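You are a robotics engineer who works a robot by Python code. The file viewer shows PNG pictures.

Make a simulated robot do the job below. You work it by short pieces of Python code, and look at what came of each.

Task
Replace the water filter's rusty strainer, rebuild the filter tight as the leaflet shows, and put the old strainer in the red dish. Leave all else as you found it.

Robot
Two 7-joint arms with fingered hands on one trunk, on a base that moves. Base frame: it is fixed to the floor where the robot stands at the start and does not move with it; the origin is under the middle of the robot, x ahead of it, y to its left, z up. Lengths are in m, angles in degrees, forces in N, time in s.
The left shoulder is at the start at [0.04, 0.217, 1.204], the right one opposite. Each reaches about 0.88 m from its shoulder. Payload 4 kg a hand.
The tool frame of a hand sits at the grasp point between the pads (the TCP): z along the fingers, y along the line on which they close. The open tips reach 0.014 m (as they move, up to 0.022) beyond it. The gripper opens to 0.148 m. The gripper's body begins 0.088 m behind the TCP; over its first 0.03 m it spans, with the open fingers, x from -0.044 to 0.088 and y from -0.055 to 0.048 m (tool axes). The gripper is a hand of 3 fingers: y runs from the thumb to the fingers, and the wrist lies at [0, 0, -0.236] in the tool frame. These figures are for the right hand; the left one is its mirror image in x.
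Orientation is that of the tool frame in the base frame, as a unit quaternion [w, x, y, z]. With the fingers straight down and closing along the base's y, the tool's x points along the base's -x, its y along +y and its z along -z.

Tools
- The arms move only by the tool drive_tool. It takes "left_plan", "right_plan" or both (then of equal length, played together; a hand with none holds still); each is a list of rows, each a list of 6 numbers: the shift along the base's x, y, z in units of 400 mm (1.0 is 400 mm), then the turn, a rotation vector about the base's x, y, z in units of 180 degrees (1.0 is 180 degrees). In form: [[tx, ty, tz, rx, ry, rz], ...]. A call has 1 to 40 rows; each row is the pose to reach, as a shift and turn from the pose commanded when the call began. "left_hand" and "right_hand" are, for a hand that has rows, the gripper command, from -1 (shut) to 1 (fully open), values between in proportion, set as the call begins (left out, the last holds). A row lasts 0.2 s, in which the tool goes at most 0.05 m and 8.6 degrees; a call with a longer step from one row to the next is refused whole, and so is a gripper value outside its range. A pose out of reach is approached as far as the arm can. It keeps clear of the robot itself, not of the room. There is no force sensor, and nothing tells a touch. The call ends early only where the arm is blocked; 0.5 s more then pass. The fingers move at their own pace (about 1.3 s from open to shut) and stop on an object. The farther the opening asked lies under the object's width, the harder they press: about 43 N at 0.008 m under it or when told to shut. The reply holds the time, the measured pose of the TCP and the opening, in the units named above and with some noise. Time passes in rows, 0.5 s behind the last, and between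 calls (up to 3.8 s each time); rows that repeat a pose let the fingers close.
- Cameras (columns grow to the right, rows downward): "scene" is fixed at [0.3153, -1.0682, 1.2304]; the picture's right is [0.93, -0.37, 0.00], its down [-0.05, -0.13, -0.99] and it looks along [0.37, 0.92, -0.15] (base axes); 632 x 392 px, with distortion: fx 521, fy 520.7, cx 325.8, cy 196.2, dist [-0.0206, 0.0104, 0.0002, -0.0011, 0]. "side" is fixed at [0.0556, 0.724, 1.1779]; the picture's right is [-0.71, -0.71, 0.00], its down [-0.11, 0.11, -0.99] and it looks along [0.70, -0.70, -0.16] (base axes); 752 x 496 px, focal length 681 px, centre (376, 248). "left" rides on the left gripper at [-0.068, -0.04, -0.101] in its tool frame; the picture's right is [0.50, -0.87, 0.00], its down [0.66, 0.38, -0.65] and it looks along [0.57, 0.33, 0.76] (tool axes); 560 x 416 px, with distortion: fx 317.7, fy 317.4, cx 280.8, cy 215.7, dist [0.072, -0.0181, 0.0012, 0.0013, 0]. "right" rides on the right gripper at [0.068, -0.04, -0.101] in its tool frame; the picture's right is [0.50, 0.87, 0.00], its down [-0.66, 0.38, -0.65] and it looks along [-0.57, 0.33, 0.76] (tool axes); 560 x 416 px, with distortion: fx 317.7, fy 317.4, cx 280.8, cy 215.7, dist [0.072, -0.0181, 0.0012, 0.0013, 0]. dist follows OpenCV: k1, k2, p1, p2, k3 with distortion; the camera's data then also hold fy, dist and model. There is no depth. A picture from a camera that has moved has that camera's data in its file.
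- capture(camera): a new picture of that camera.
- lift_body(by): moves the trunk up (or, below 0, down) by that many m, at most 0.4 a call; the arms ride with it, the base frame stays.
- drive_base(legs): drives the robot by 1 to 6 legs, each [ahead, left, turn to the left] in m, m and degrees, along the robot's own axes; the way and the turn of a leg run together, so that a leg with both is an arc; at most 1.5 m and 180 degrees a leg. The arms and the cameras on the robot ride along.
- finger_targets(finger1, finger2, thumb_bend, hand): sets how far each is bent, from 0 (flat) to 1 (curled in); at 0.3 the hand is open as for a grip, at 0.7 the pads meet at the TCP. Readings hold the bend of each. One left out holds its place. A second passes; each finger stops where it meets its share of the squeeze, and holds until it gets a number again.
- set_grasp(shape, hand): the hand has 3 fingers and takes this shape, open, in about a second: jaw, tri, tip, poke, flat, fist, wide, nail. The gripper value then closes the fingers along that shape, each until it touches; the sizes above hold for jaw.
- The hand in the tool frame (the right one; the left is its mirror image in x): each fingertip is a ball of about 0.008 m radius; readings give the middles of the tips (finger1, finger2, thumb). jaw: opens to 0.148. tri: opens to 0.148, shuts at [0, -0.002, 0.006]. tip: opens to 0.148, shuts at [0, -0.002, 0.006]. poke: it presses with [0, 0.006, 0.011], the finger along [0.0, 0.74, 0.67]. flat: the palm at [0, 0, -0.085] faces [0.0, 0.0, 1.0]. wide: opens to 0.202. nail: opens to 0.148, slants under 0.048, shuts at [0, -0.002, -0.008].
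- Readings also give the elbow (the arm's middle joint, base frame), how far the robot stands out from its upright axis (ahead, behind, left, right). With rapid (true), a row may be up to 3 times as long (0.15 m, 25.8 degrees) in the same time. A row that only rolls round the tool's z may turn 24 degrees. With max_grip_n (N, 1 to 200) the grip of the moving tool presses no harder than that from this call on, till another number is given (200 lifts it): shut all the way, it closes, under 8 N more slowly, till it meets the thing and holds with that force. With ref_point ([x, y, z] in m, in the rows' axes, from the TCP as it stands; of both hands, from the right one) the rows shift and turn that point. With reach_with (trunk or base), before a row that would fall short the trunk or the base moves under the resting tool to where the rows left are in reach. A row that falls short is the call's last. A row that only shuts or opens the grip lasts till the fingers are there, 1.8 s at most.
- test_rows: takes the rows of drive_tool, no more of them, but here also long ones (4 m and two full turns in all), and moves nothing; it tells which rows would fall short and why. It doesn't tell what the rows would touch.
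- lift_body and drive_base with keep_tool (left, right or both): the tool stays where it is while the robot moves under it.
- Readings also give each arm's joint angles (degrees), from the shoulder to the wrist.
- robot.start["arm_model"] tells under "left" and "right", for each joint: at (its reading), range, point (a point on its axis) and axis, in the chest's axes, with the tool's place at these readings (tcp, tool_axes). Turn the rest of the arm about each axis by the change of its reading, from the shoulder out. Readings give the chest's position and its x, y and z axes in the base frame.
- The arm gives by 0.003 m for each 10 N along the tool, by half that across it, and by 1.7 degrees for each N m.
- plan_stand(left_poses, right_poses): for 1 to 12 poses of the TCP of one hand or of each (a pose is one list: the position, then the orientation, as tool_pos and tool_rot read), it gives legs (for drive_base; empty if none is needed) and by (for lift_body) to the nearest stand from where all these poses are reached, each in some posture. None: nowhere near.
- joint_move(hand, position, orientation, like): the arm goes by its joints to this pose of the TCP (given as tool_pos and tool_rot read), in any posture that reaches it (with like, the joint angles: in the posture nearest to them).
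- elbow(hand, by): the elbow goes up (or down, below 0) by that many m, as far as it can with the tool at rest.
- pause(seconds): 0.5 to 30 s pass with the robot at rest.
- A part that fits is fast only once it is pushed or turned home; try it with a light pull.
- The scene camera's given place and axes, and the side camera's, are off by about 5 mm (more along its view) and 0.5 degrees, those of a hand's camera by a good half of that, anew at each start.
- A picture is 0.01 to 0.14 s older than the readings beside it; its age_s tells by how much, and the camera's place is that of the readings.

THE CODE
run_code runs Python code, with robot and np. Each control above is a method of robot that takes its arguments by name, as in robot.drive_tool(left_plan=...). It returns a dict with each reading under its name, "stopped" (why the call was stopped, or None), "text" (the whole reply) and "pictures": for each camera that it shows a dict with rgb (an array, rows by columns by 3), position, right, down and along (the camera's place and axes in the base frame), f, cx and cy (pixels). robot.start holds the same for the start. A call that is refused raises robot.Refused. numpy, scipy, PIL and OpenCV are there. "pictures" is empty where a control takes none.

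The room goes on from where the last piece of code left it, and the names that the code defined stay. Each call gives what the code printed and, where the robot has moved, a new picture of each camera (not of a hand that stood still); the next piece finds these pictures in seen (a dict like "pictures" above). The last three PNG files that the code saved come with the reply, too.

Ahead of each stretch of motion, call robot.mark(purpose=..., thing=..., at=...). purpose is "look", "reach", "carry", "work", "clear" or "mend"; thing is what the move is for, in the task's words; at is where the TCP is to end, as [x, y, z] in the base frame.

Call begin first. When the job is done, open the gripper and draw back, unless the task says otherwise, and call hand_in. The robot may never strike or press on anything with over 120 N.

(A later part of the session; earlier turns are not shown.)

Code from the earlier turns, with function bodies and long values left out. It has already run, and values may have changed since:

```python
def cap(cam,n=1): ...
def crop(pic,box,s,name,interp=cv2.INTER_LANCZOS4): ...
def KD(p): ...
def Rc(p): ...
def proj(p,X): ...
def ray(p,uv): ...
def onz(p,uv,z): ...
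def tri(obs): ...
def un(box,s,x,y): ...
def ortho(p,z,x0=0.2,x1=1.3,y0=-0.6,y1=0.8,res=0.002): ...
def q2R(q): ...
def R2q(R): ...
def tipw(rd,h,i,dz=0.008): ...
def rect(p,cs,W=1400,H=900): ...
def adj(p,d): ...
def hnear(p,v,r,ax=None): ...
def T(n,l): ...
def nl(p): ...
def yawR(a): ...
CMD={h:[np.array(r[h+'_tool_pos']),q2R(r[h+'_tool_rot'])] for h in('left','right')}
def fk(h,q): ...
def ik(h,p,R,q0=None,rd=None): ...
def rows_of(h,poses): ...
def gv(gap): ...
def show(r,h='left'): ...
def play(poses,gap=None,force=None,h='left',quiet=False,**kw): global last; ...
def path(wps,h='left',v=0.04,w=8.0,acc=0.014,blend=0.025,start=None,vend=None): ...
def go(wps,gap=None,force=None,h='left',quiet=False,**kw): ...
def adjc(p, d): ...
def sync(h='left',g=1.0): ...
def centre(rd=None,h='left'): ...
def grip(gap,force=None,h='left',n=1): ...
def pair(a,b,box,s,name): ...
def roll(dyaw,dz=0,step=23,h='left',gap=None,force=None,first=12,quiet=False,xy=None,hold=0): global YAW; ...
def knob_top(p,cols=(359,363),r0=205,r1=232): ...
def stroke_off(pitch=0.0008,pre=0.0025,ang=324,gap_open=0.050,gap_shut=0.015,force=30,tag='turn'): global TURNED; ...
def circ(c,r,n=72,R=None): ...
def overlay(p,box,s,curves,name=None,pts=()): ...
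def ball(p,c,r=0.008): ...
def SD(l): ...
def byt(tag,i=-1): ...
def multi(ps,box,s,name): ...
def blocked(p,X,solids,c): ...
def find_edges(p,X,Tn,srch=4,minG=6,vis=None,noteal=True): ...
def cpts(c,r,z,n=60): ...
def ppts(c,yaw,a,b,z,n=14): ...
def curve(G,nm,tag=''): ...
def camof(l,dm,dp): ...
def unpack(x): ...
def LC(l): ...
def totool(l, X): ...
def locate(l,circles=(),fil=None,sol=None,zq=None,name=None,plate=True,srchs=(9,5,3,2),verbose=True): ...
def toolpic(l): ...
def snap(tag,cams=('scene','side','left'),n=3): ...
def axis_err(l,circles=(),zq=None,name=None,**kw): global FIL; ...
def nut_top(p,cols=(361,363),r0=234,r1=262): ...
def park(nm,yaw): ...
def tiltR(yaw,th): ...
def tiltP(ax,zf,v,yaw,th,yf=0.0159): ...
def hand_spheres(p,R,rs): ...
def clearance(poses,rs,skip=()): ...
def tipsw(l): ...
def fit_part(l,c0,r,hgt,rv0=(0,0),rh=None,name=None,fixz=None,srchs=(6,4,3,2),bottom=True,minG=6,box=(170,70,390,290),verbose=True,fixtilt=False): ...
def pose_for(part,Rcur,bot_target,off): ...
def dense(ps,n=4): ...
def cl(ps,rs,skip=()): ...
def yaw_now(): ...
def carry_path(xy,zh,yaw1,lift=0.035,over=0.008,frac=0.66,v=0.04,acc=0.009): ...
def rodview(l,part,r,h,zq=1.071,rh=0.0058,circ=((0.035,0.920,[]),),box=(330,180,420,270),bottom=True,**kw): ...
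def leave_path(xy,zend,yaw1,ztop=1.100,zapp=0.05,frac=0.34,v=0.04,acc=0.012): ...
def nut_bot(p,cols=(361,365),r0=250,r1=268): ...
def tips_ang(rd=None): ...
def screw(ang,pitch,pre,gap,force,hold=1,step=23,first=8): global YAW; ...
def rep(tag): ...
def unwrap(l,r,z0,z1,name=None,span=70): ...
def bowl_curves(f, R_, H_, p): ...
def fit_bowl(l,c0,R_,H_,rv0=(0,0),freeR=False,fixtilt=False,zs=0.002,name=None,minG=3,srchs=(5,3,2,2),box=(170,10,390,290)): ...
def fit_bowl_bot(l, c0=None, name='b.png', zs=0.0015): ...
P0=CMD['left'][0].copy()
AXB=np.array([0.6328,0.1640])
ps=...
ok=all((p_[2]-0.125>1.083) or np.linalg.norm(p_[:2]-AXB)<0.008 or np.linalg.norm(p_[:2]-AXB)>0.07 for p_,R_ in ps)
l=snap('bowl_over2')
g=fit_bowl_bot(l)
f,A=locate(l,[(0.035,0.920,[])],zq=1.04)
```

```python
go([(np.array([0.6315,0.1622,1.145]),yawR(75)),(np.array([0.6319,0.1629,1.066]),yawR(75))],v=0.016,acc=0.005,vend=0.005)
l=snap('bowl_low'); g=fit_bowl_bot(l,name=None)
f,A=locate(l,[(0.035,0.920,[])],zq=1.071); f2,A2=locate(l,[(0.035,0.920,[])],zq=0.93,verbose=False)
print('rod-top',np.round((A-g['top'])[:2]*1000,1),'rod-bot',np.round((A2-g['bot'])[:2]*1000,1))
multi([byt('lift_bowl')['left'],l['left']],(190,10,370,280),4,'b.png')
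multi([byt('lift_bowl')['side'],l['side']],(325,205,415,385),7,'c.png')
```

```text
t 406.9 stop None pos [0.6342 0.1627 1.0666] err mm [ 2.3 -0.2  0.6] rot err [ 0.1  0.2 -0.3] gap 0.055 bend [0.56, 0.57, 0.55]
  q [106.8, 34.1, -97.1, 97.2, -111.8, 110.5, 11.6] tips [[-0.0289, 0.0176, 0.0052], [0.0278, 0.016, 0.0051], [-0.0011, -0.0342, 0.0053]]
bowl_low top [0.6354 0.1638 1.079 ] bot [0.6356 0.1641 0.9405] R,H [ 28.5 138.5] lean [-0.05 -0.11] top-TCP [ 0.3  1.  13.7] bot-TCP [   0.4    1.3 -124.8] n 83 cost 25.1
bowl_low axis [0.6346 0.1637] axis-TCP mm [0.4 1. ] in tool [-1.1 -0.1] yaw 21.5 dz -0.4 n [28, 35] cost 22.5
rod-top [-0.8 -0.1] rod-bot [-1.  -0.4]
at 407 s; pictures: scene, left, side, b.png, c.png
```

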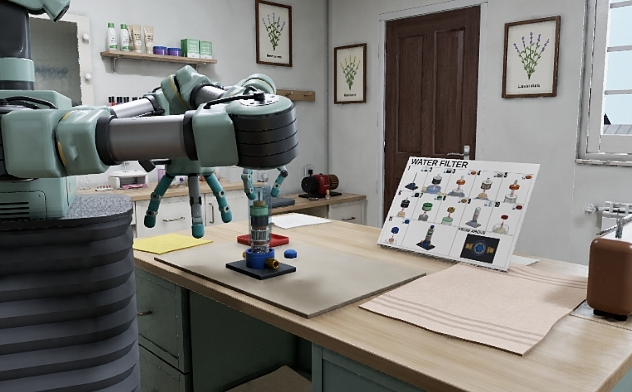

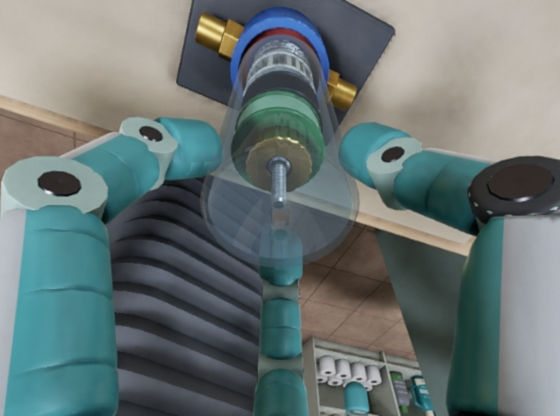

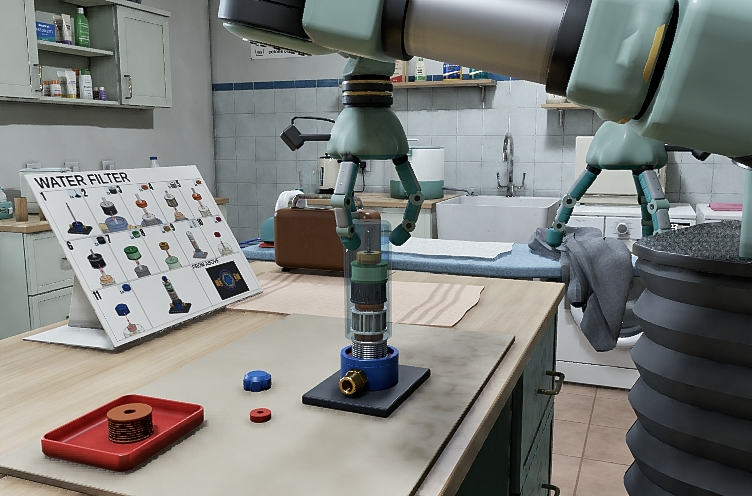

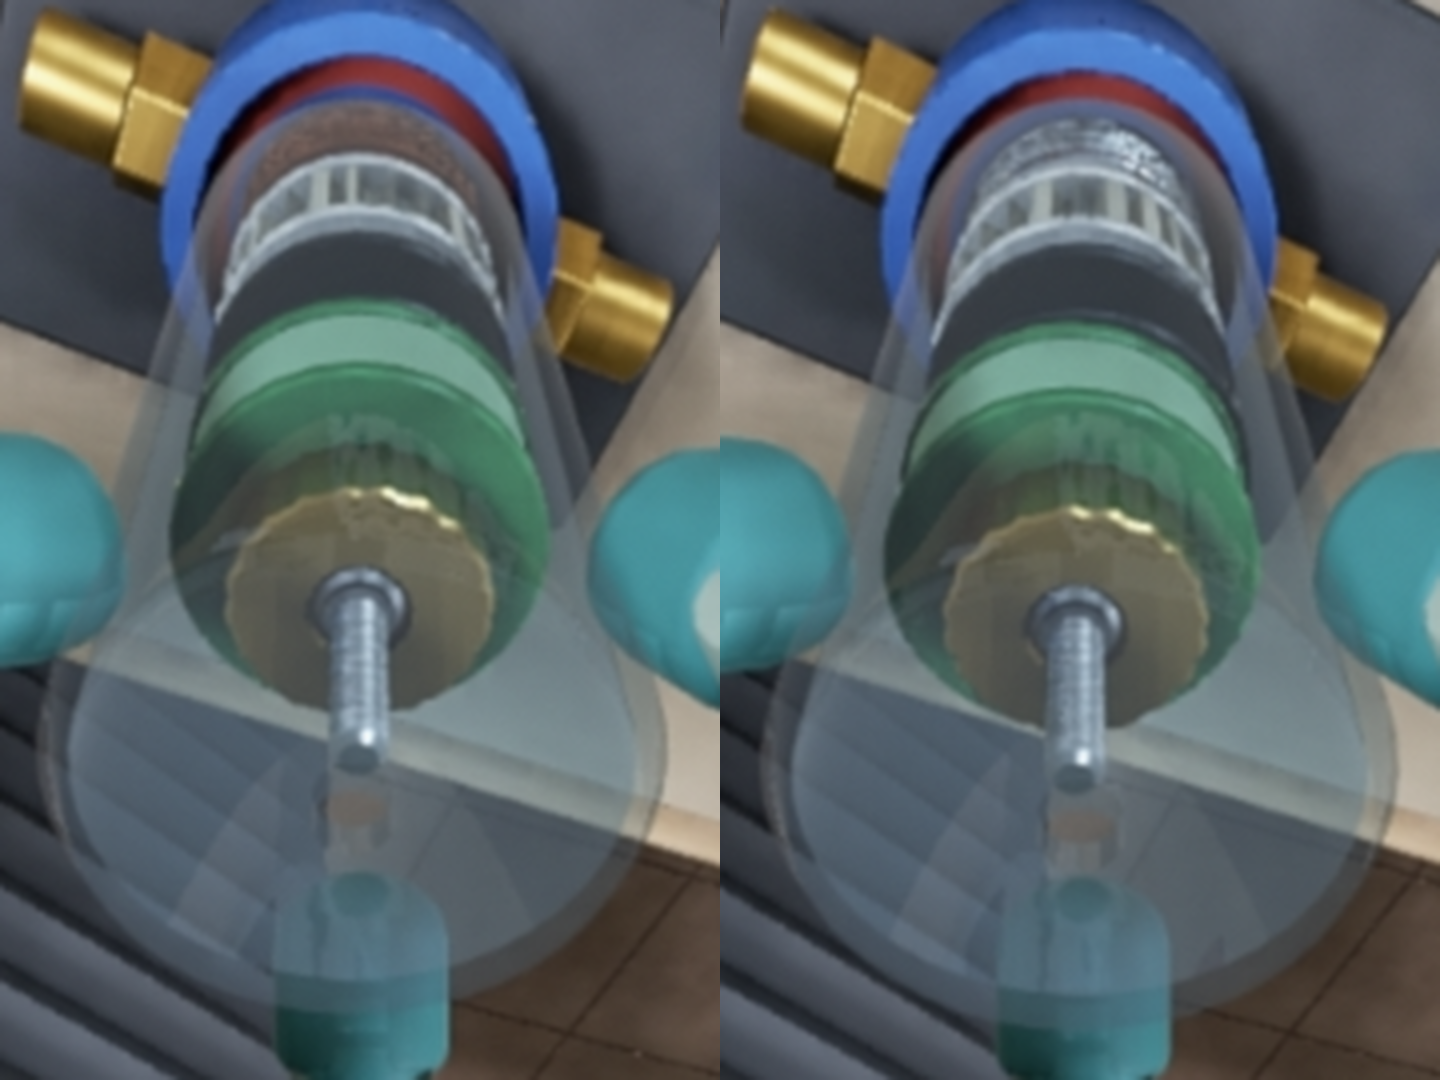

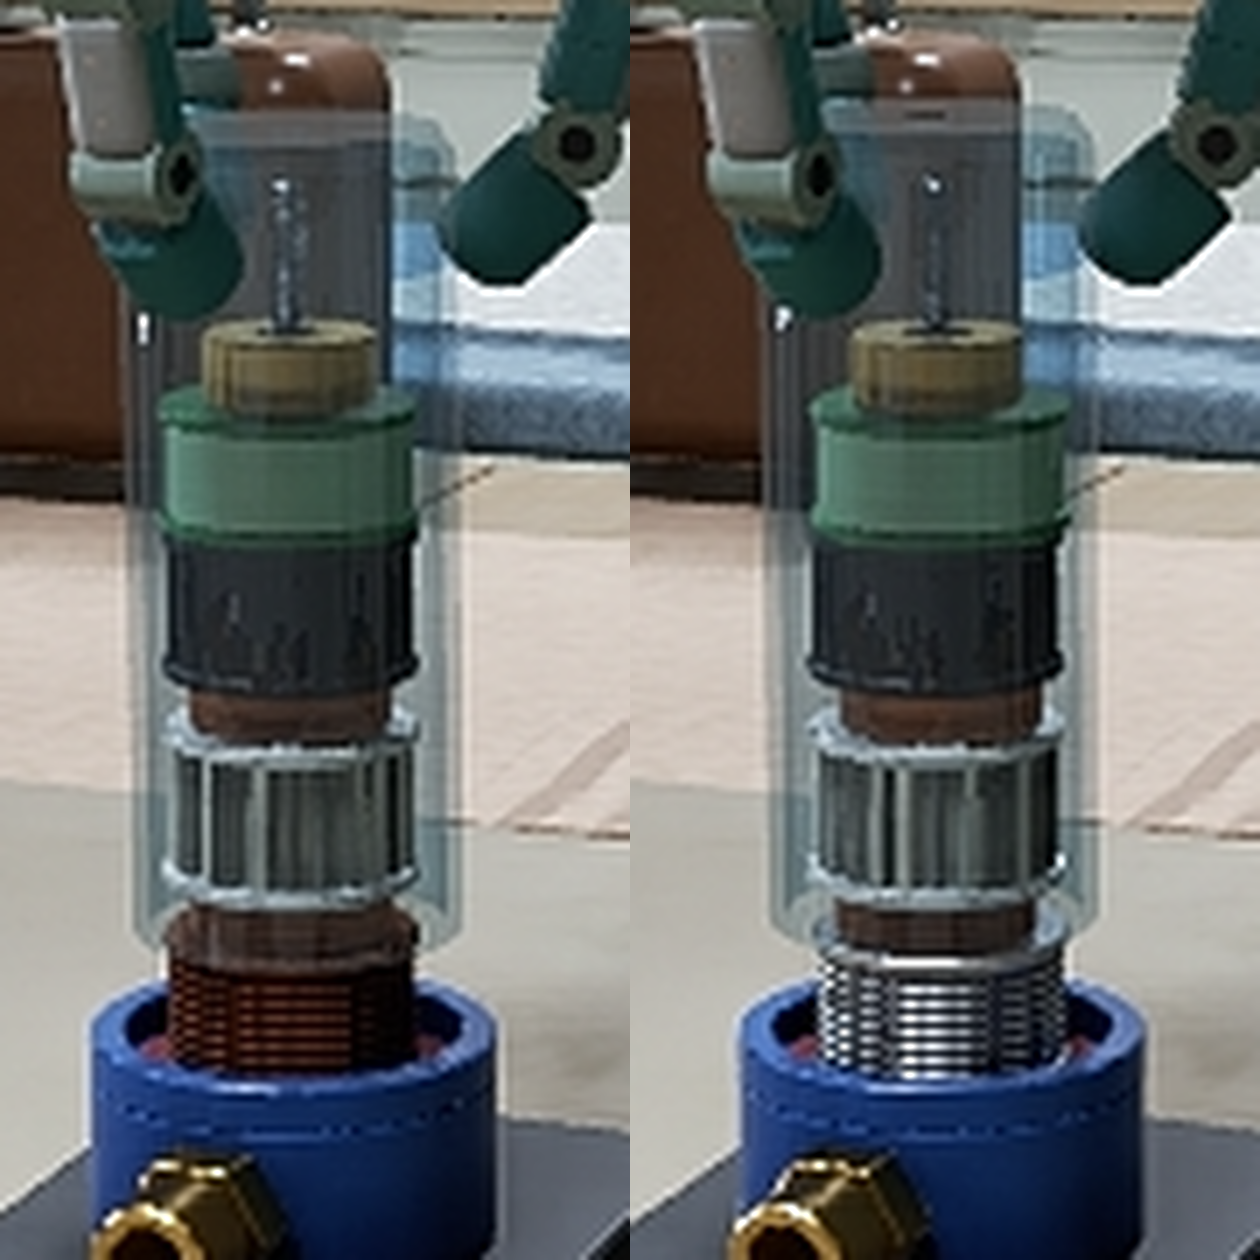

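```python
play([(np.array([0.6305,0.1623,1.064]),yawR(75))])
l=snap('bowl_low2'); g=fit_bowl_bot(l,name=None)
f,A=locate(l,[(0.035,0.920,[])],zq=1.071); f2,A2=locate(l,[(0.035,0.920,[])],zq=0.93,verbose=False)
print('rod-top',np.round((A-g['top'])[:2]*1000,1),'rod-bot',np.round((A2-g['bot'])[:2]*1000,1))
multi([byt('bowl_low')['left'],l['left']],(240,150,320,250),9,'b.png')
multi([byt('bowl_low')['side'],l['side']],(325,205,415,385),7,'c.png')
```

```text
t 407.4 stop None pos [0.6314 0.1621 1.0646] err mm [ 0.9 -0.2  0.6] rot err [ 0.1  0.2 -0.3] gap 0.055 bend [0.56, 0.57, 0.55]
  q [106.5, 34.2, -97.0, 97.9, -112.0, 110.3, 12.2] tips [[-0.0289, 0.0176, 0.0052], [0.0278, 0.016, 0.0051], [-0.0011, -0.0342, 0.0053]]
bowl_low2 top [0.6326 0.1623 1.0767] bot [0.6326 0.1627 0.9382] R,H [ 28.5 138.5] lean [ 0.   -0.15] top-TCP [ 0.3  1.  13.5] bot-TCP [   0.3    1.3 -125. ] n 85 cost 25.4
bowl_low2 axis [0.6334 0.1625] axis-TCP mm [2.  0.4] in tool [-0.9 -1.8] yaw 21.6 dz 0.0 n [28, 36] cost 21.6
rod-top [0.8 0.1] rod-bot [ 0.7 -0.3]
at 407 s; pictures: scene, side, b.png, c.png
```

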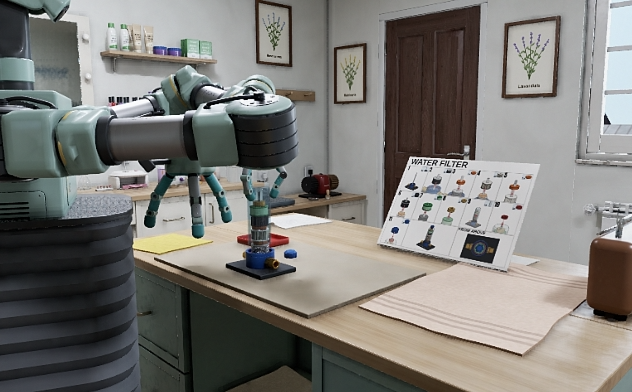

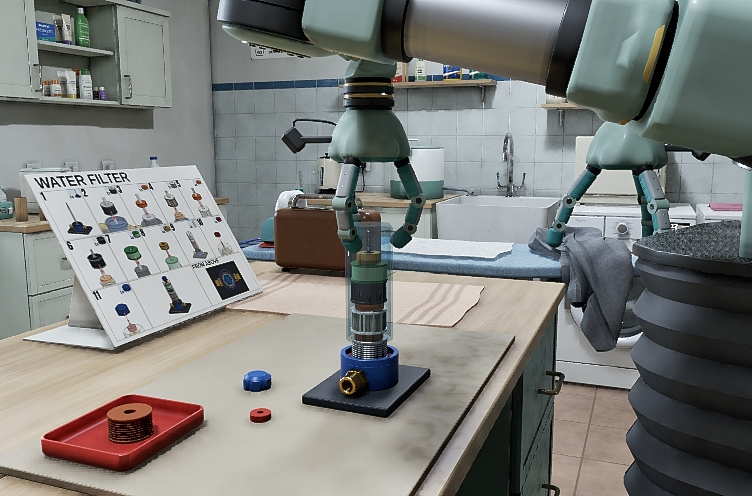

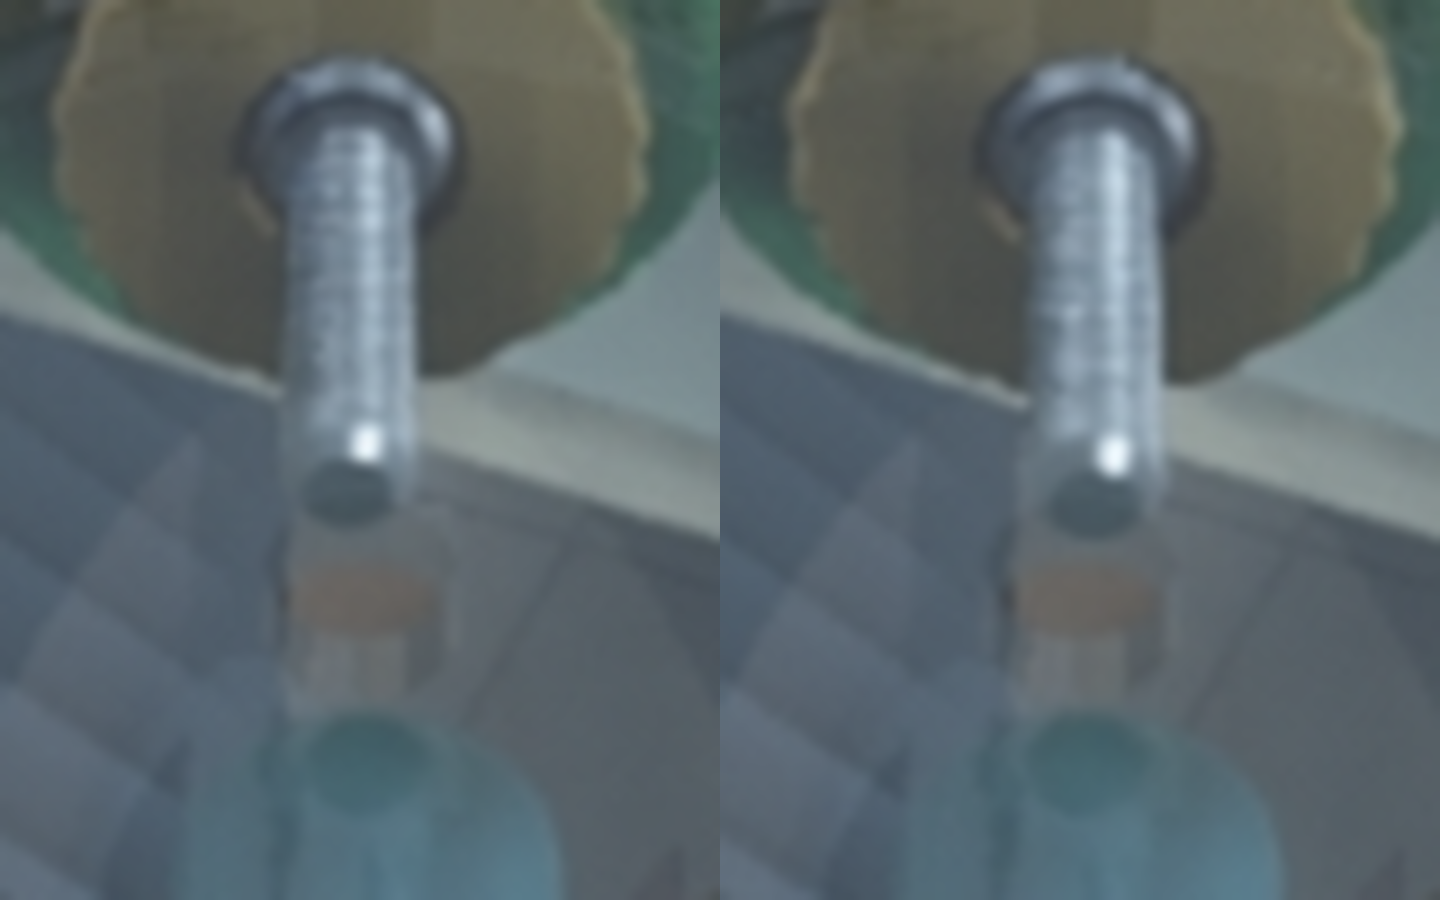

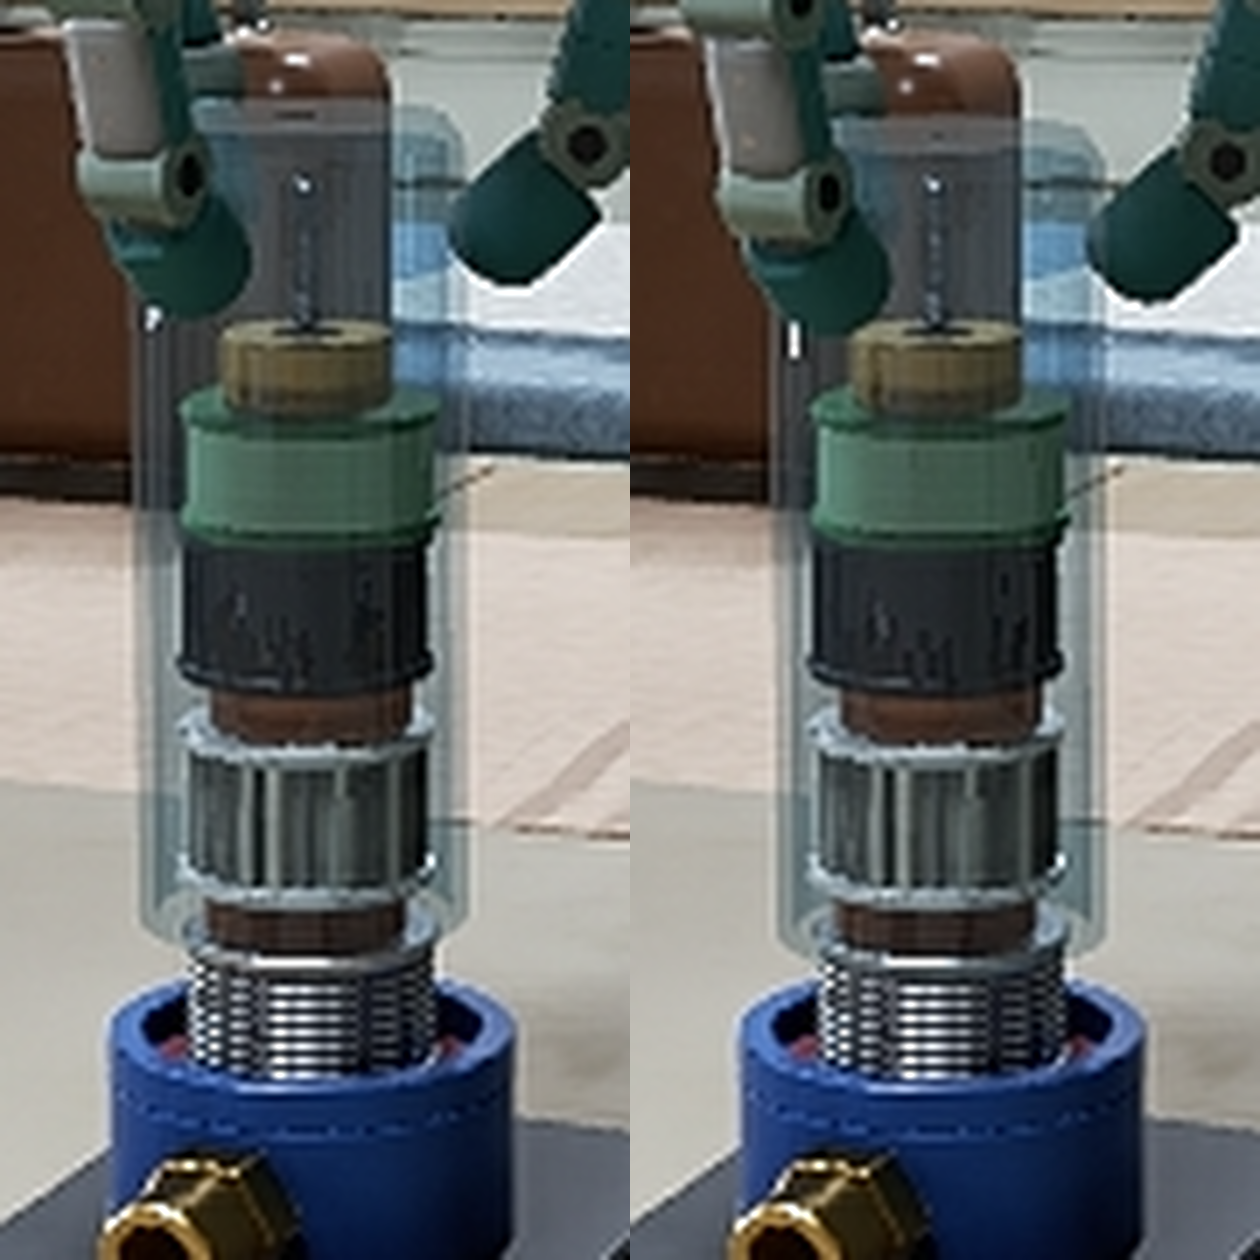

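```python
go([(np.array([0.6305,0.1622,1.0505]),yawR(75))],v=0.004,acc=0.003)
l=snap('bowl_tip'); g=fit_bowl_bot(l,name=None); centre()
f,A=locate(l,[(0.035,0.920,[])],zq=1.071); f2,A2=locate(l,[(0.035,0.920,[])],zq=0.92,verbose=False)
print('rod-top',np.round((A-g['top'])[:2]*1000,1),'rod-bot',np.round((A2-g['bot'])[:2]*1000,1))
multi([byt('grip_bowl')['left'],l['left']],(190,10,370,280),4,'b.png')
multi([byt('grip_bowl')['side'],l['side']],(325,205,415,385),7,'c.png')
```

```text
t 408.6 stop None pos [0.632  0.1609 1.0502] err mm [ 1.5 -1.3 -0.3] rot err [ 0.1  0.2 -0.3] gap 0.055 bend [0.56, 0.57, 0.55]
  q [105.1, 34.4, -97.1, 98.7, -112.7, 109.1, 13.4] tips [[-0.0289, 0.0176, 0.0052], [0.0278, 0.016, 0.0051], [-0.0011, -0.0342, 0.0053]]
bowl_tip top [0.6327 0.163  1.0623] bot [0.6324 0.1627 0.9238] R,H [ 28.5 138.5] lean [0.13 0.13] top-TCP [ 0.4  1.1 11.7] bot-TCP [   0.1    0.7 -126.8] n 103 cost 36.1
  centre tool mm [-1.  -0.8  5.2] R mm 25.4 world [0.633  0.1617 1.045 ]
bowl_tip axis [0.6343 0.1635] axis-TCP mm [2.3 2.6] in tool [-3.1 -1.5] yaw 21.6 dz -0.3 n [28, 36] cost 22.6
rod-top [1.7 0.5] rod-bot [1.9 0.8]
at 409 s; pictures: scene, left, side, b.png, c.png
```

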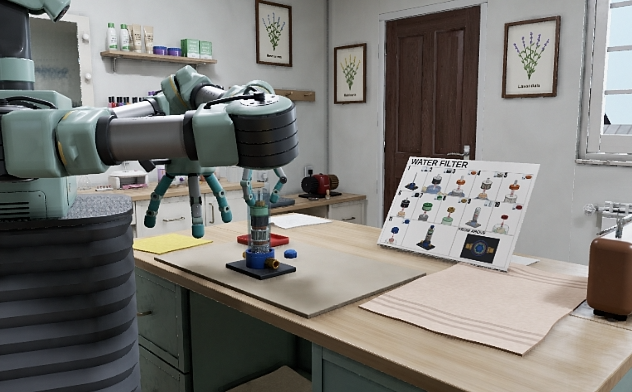

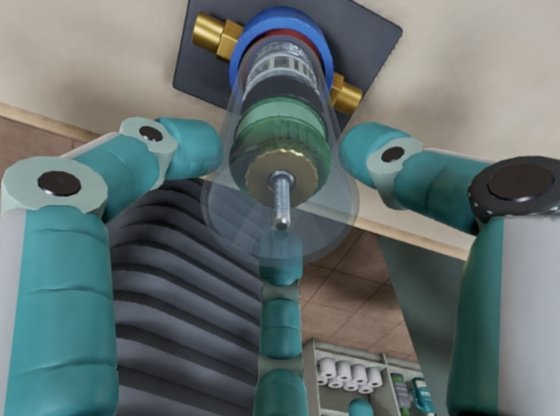

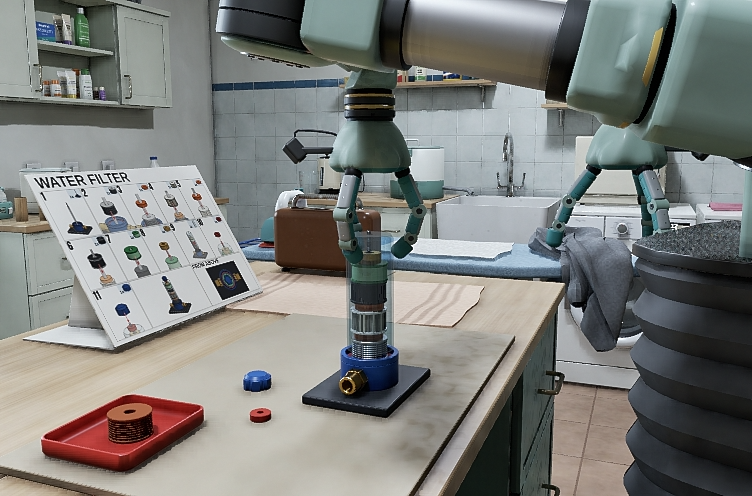

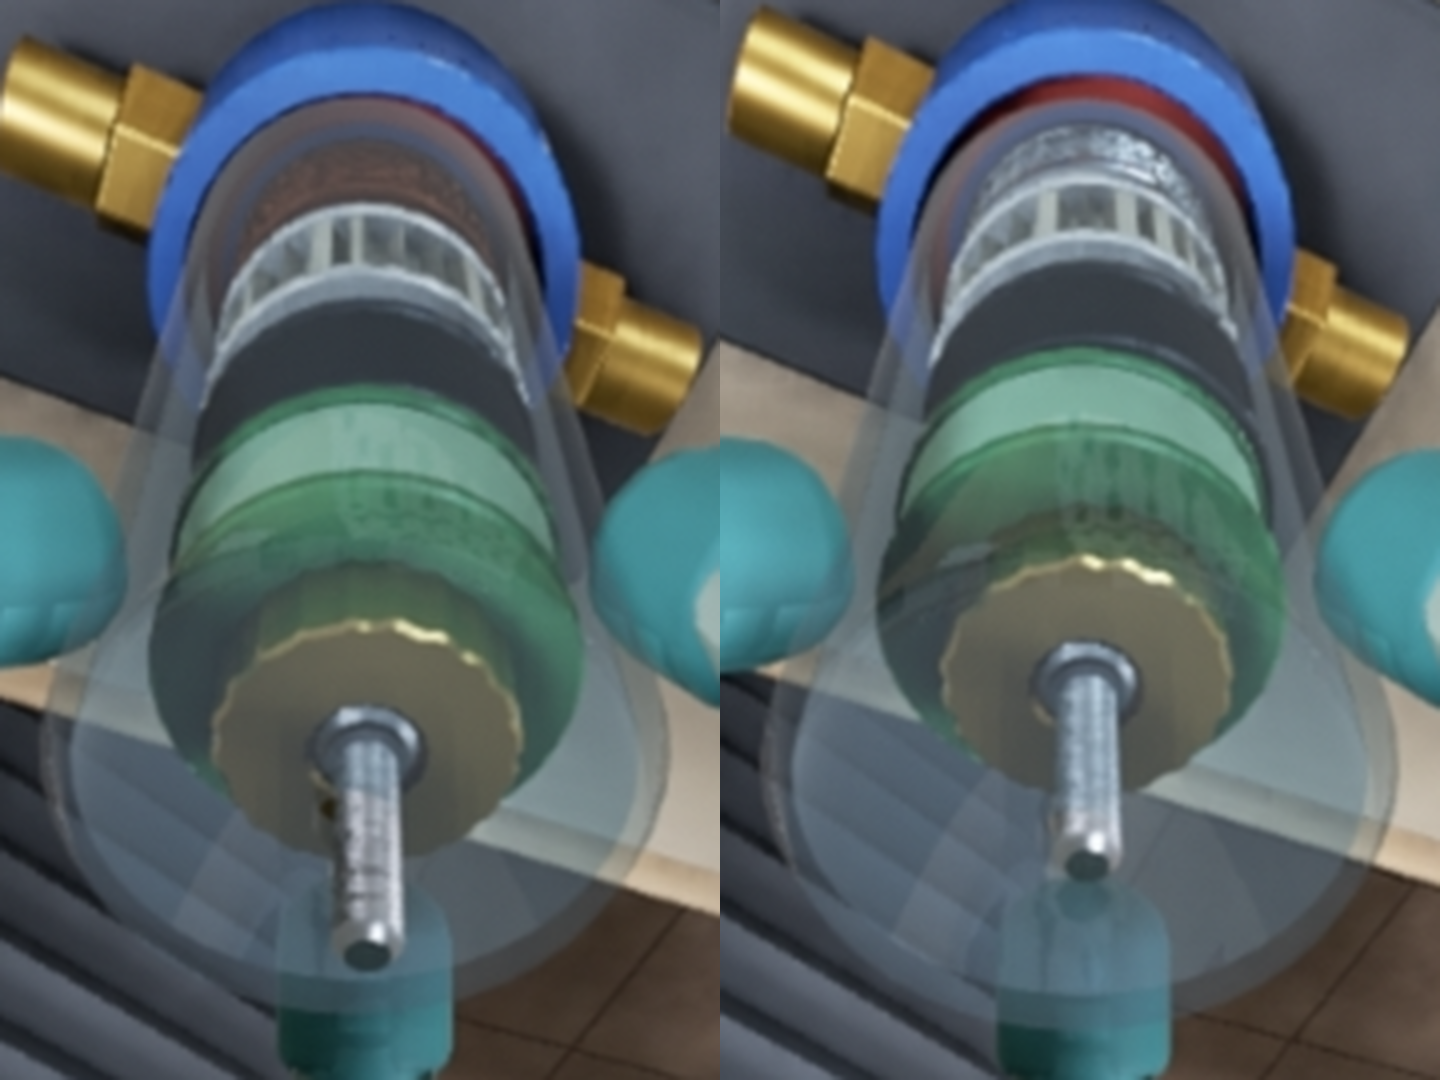

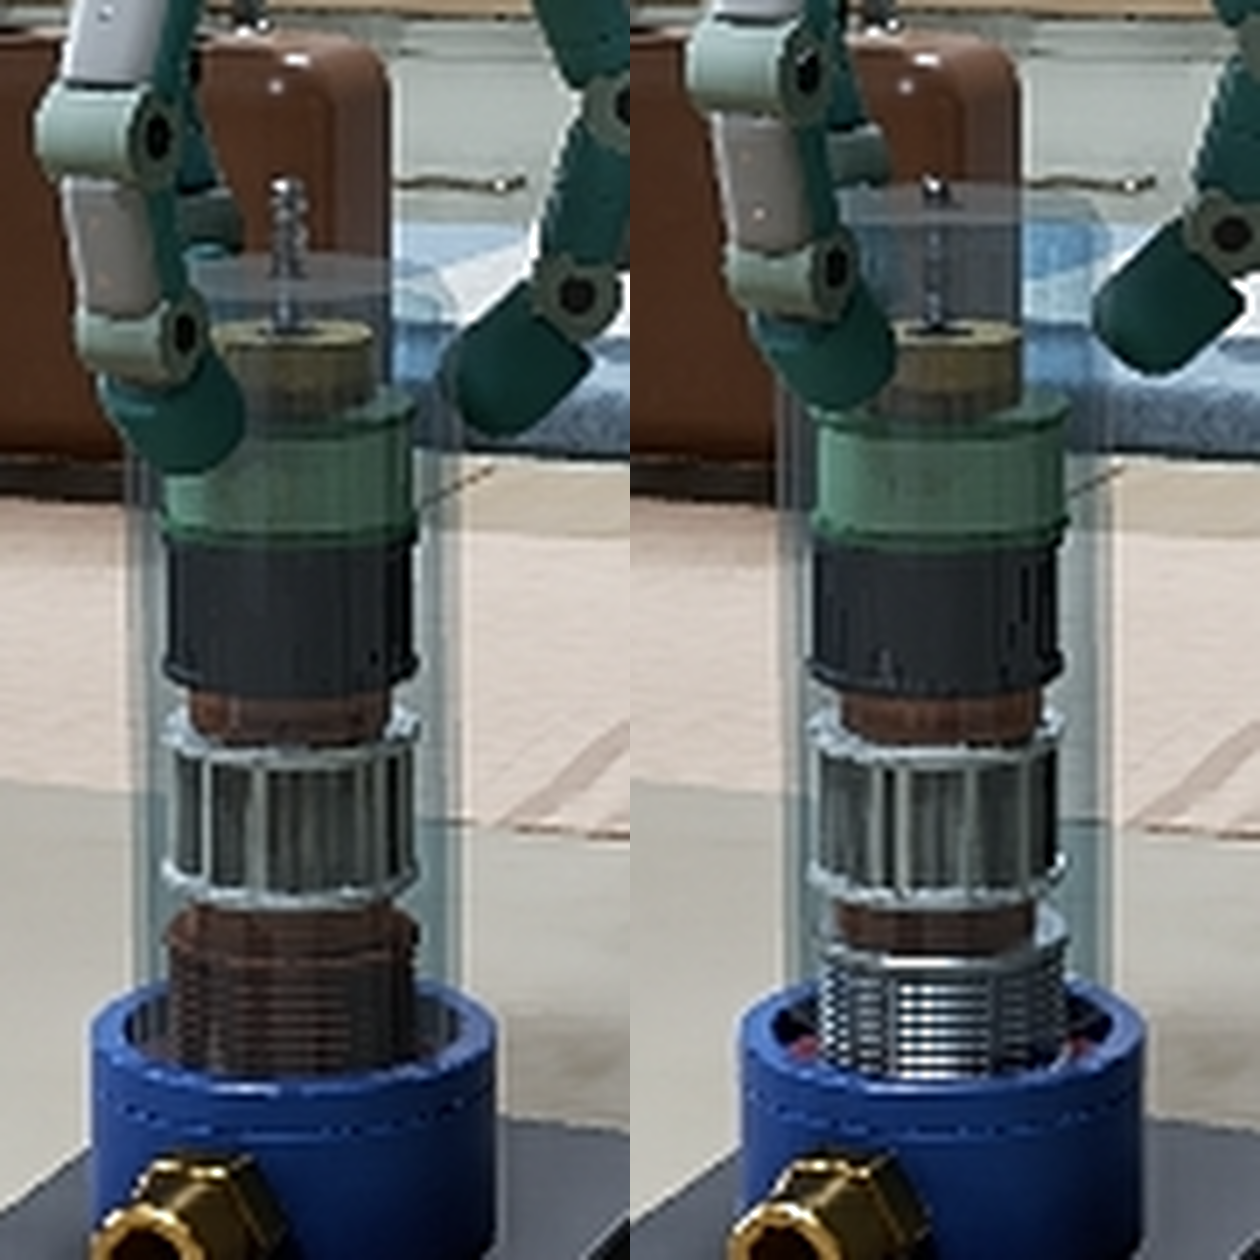

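```python
go([(np.array([0.6313,0.1621,1.047]),yawR(75)),(np.array([0.6313,0.1621,1.038]),yawR(75))],v=0.003,acc=0.002)
l=snap('bowl_seated'); g=fit_bowl_bot(l,name=None); centre()
f,A=locate(l,[(0.035,0.920,[])],zq=1.071)
multi([byt('grip_bowl')['left'],l['left']],(190,10,370,280),4,'b.png')
multi([byt('grip_bowl')['side'],l['side']],(325,205,415,385),7,'c.png')
```

```text
t 410.2 stop None pos [0.6313 0.1608 1.0433] err mm [ 0.  -1.3  5.3] rot err [-0.1 -0.1 -0.1] gap 0.0555 bend [0.56, 0.58, 0.55]
  q [104.2, 34.4, -97.1, 98.8, -113.1, 108.2, 13.8] tips [[-0.0296, 0.0172, 0.0044], [0.0266, 0.0159, 0.0034], [0.0, -0.0344, 0.0036]]
bowl_seated top [0.6333 0.1622 1.0573] bot [0.6322 0.1607 0.9188] R,H [ 28.5 138.5] lean [0.47 0.63] top-TCP [ 0.7  1.6 12.3] bot-TCP [  -0.5    0.1 -126.2] n 107 cost 39.7
  centre tool mm [-1.9 -1.2  3.8] R mm 25.2 world [0.633  0.1623 1.0395]
bowl_seated axis [0.6342 0.1627] axis-TCP mm [2.9 1.9] in tool [-2.6 -2.4] yaw 21.4 dz -0.3 n [29, 38] cost 23.5
at 410 s; pictures: scene, left, side, b.png, c.png
```

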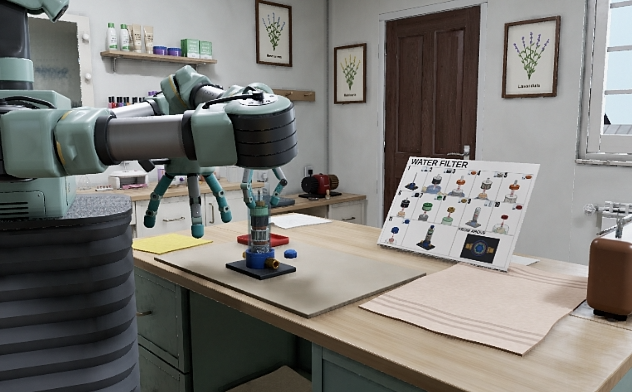

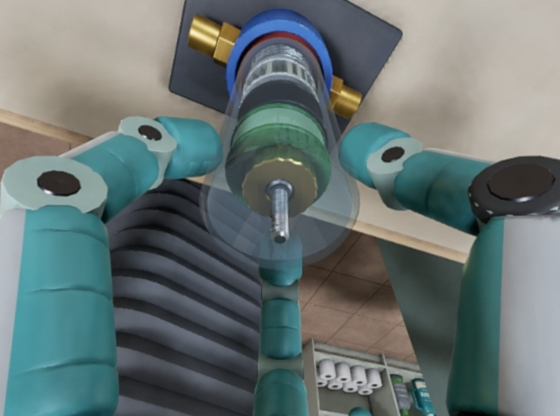

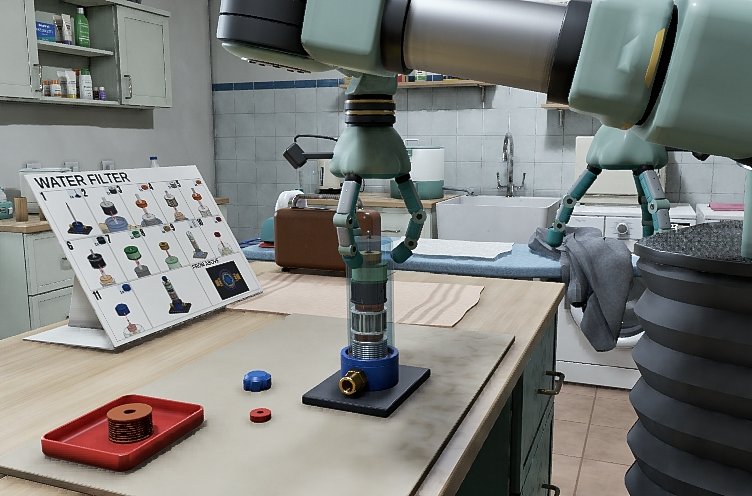

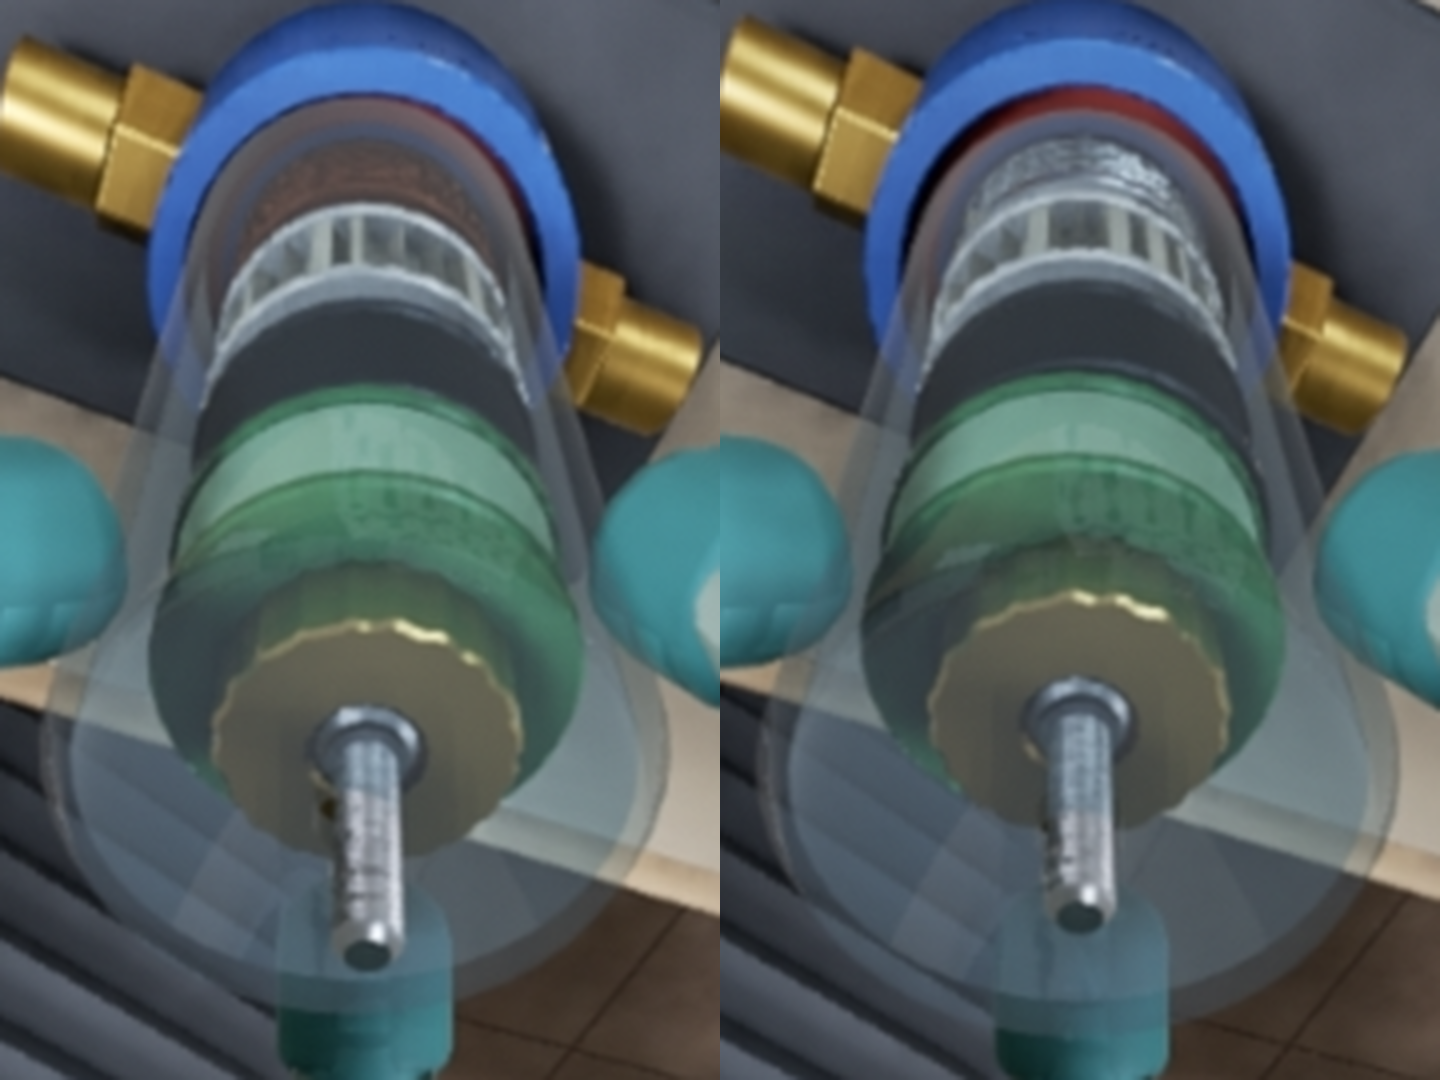

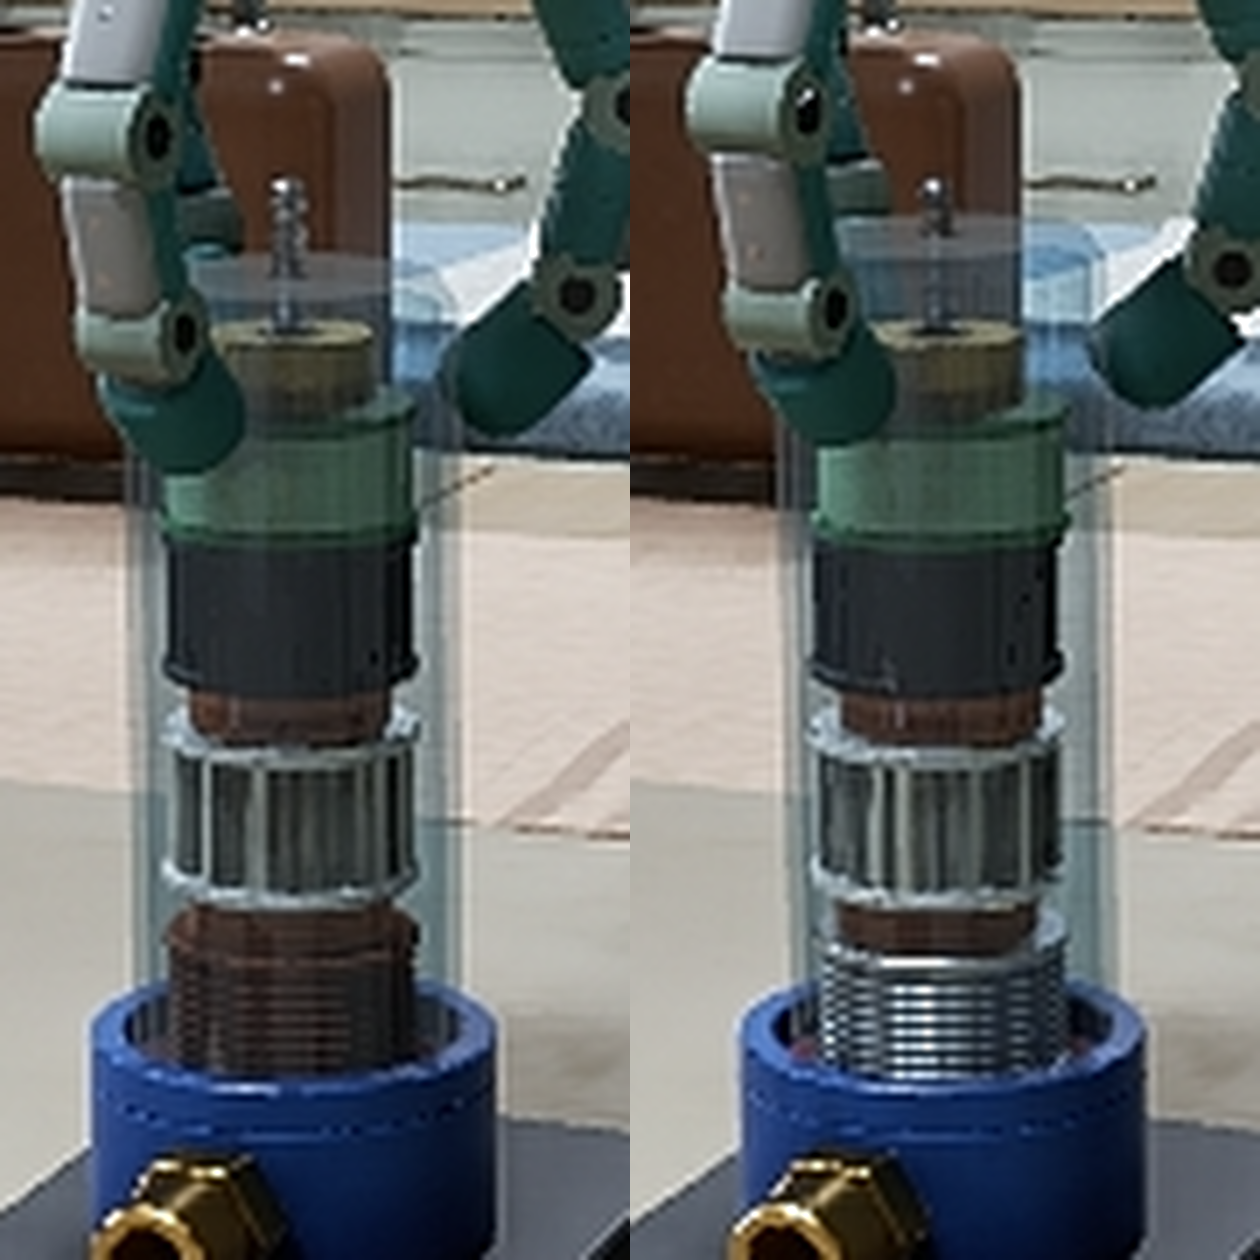

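```python
robot.mark(purpose='mend',thing='clear bowl',at=[0.6318,0.1632,1.038])
play([(np.array([0.6314,0.1623,1.0440]),yawR(75)),(np.array([0.6318,0.1632,1.0462]),yawR(75))])
l=snap('bowl_eased'); g=fit_bowl_bot(l,name=None); centre()
f,A=locate(l,[(0.035,0.920,[])],zq=1.071)
multi([byt('bowl_tip')['left'],byt('bowl_seated')['left'],l['left']],(220,0,340,110),5,'b.png')
multi([byt('bowl_tip')['side'],byt('bowl_seated')['side'],l['side']],(335,325,405,375),8,'c.png')
```

```text
t 411.2 stop None pos [0.6308 0.1628 1.0472] err mm [-1.  -0.4  1. ] rot err [ 0.1  0.2 -0.1] gap 0.0555 bend [0.56, 0.58, 0.55]
  q [104.7, 34.5, -97.2, 98.6, -112.8, 108.7, 13.4] tips [[-0.0291, 0.0171, 0.0053], [0.0276, 0.0156, 0.0046], [0.0, -0.0344, 0.0036]]
bowl_eased top [0.6331 0.1631 1.0583] bot [0.6346 0.1637 0.9198] R,H [ 28.5 138.5] lean [-0.64 -0.27] top-TCP [-0.   1.  10.8] bot-TCP [   1.5    1.7 -127.7] n 108 cost 55.3
  centre tool mm [-1.2 -1.1  4.5] R mm 25.3 world [0.6322 0.1637 1.0427]
bowl_eased axis [0.6343 0.163 ] axis-TCP mm [3.5 0.2] in tool [-1.1 -3.2] yaw 21.5 dz 0.2 n [29, 37] cost 23.0
at 411 s; pictures: scene, side, b.png, c.png
```

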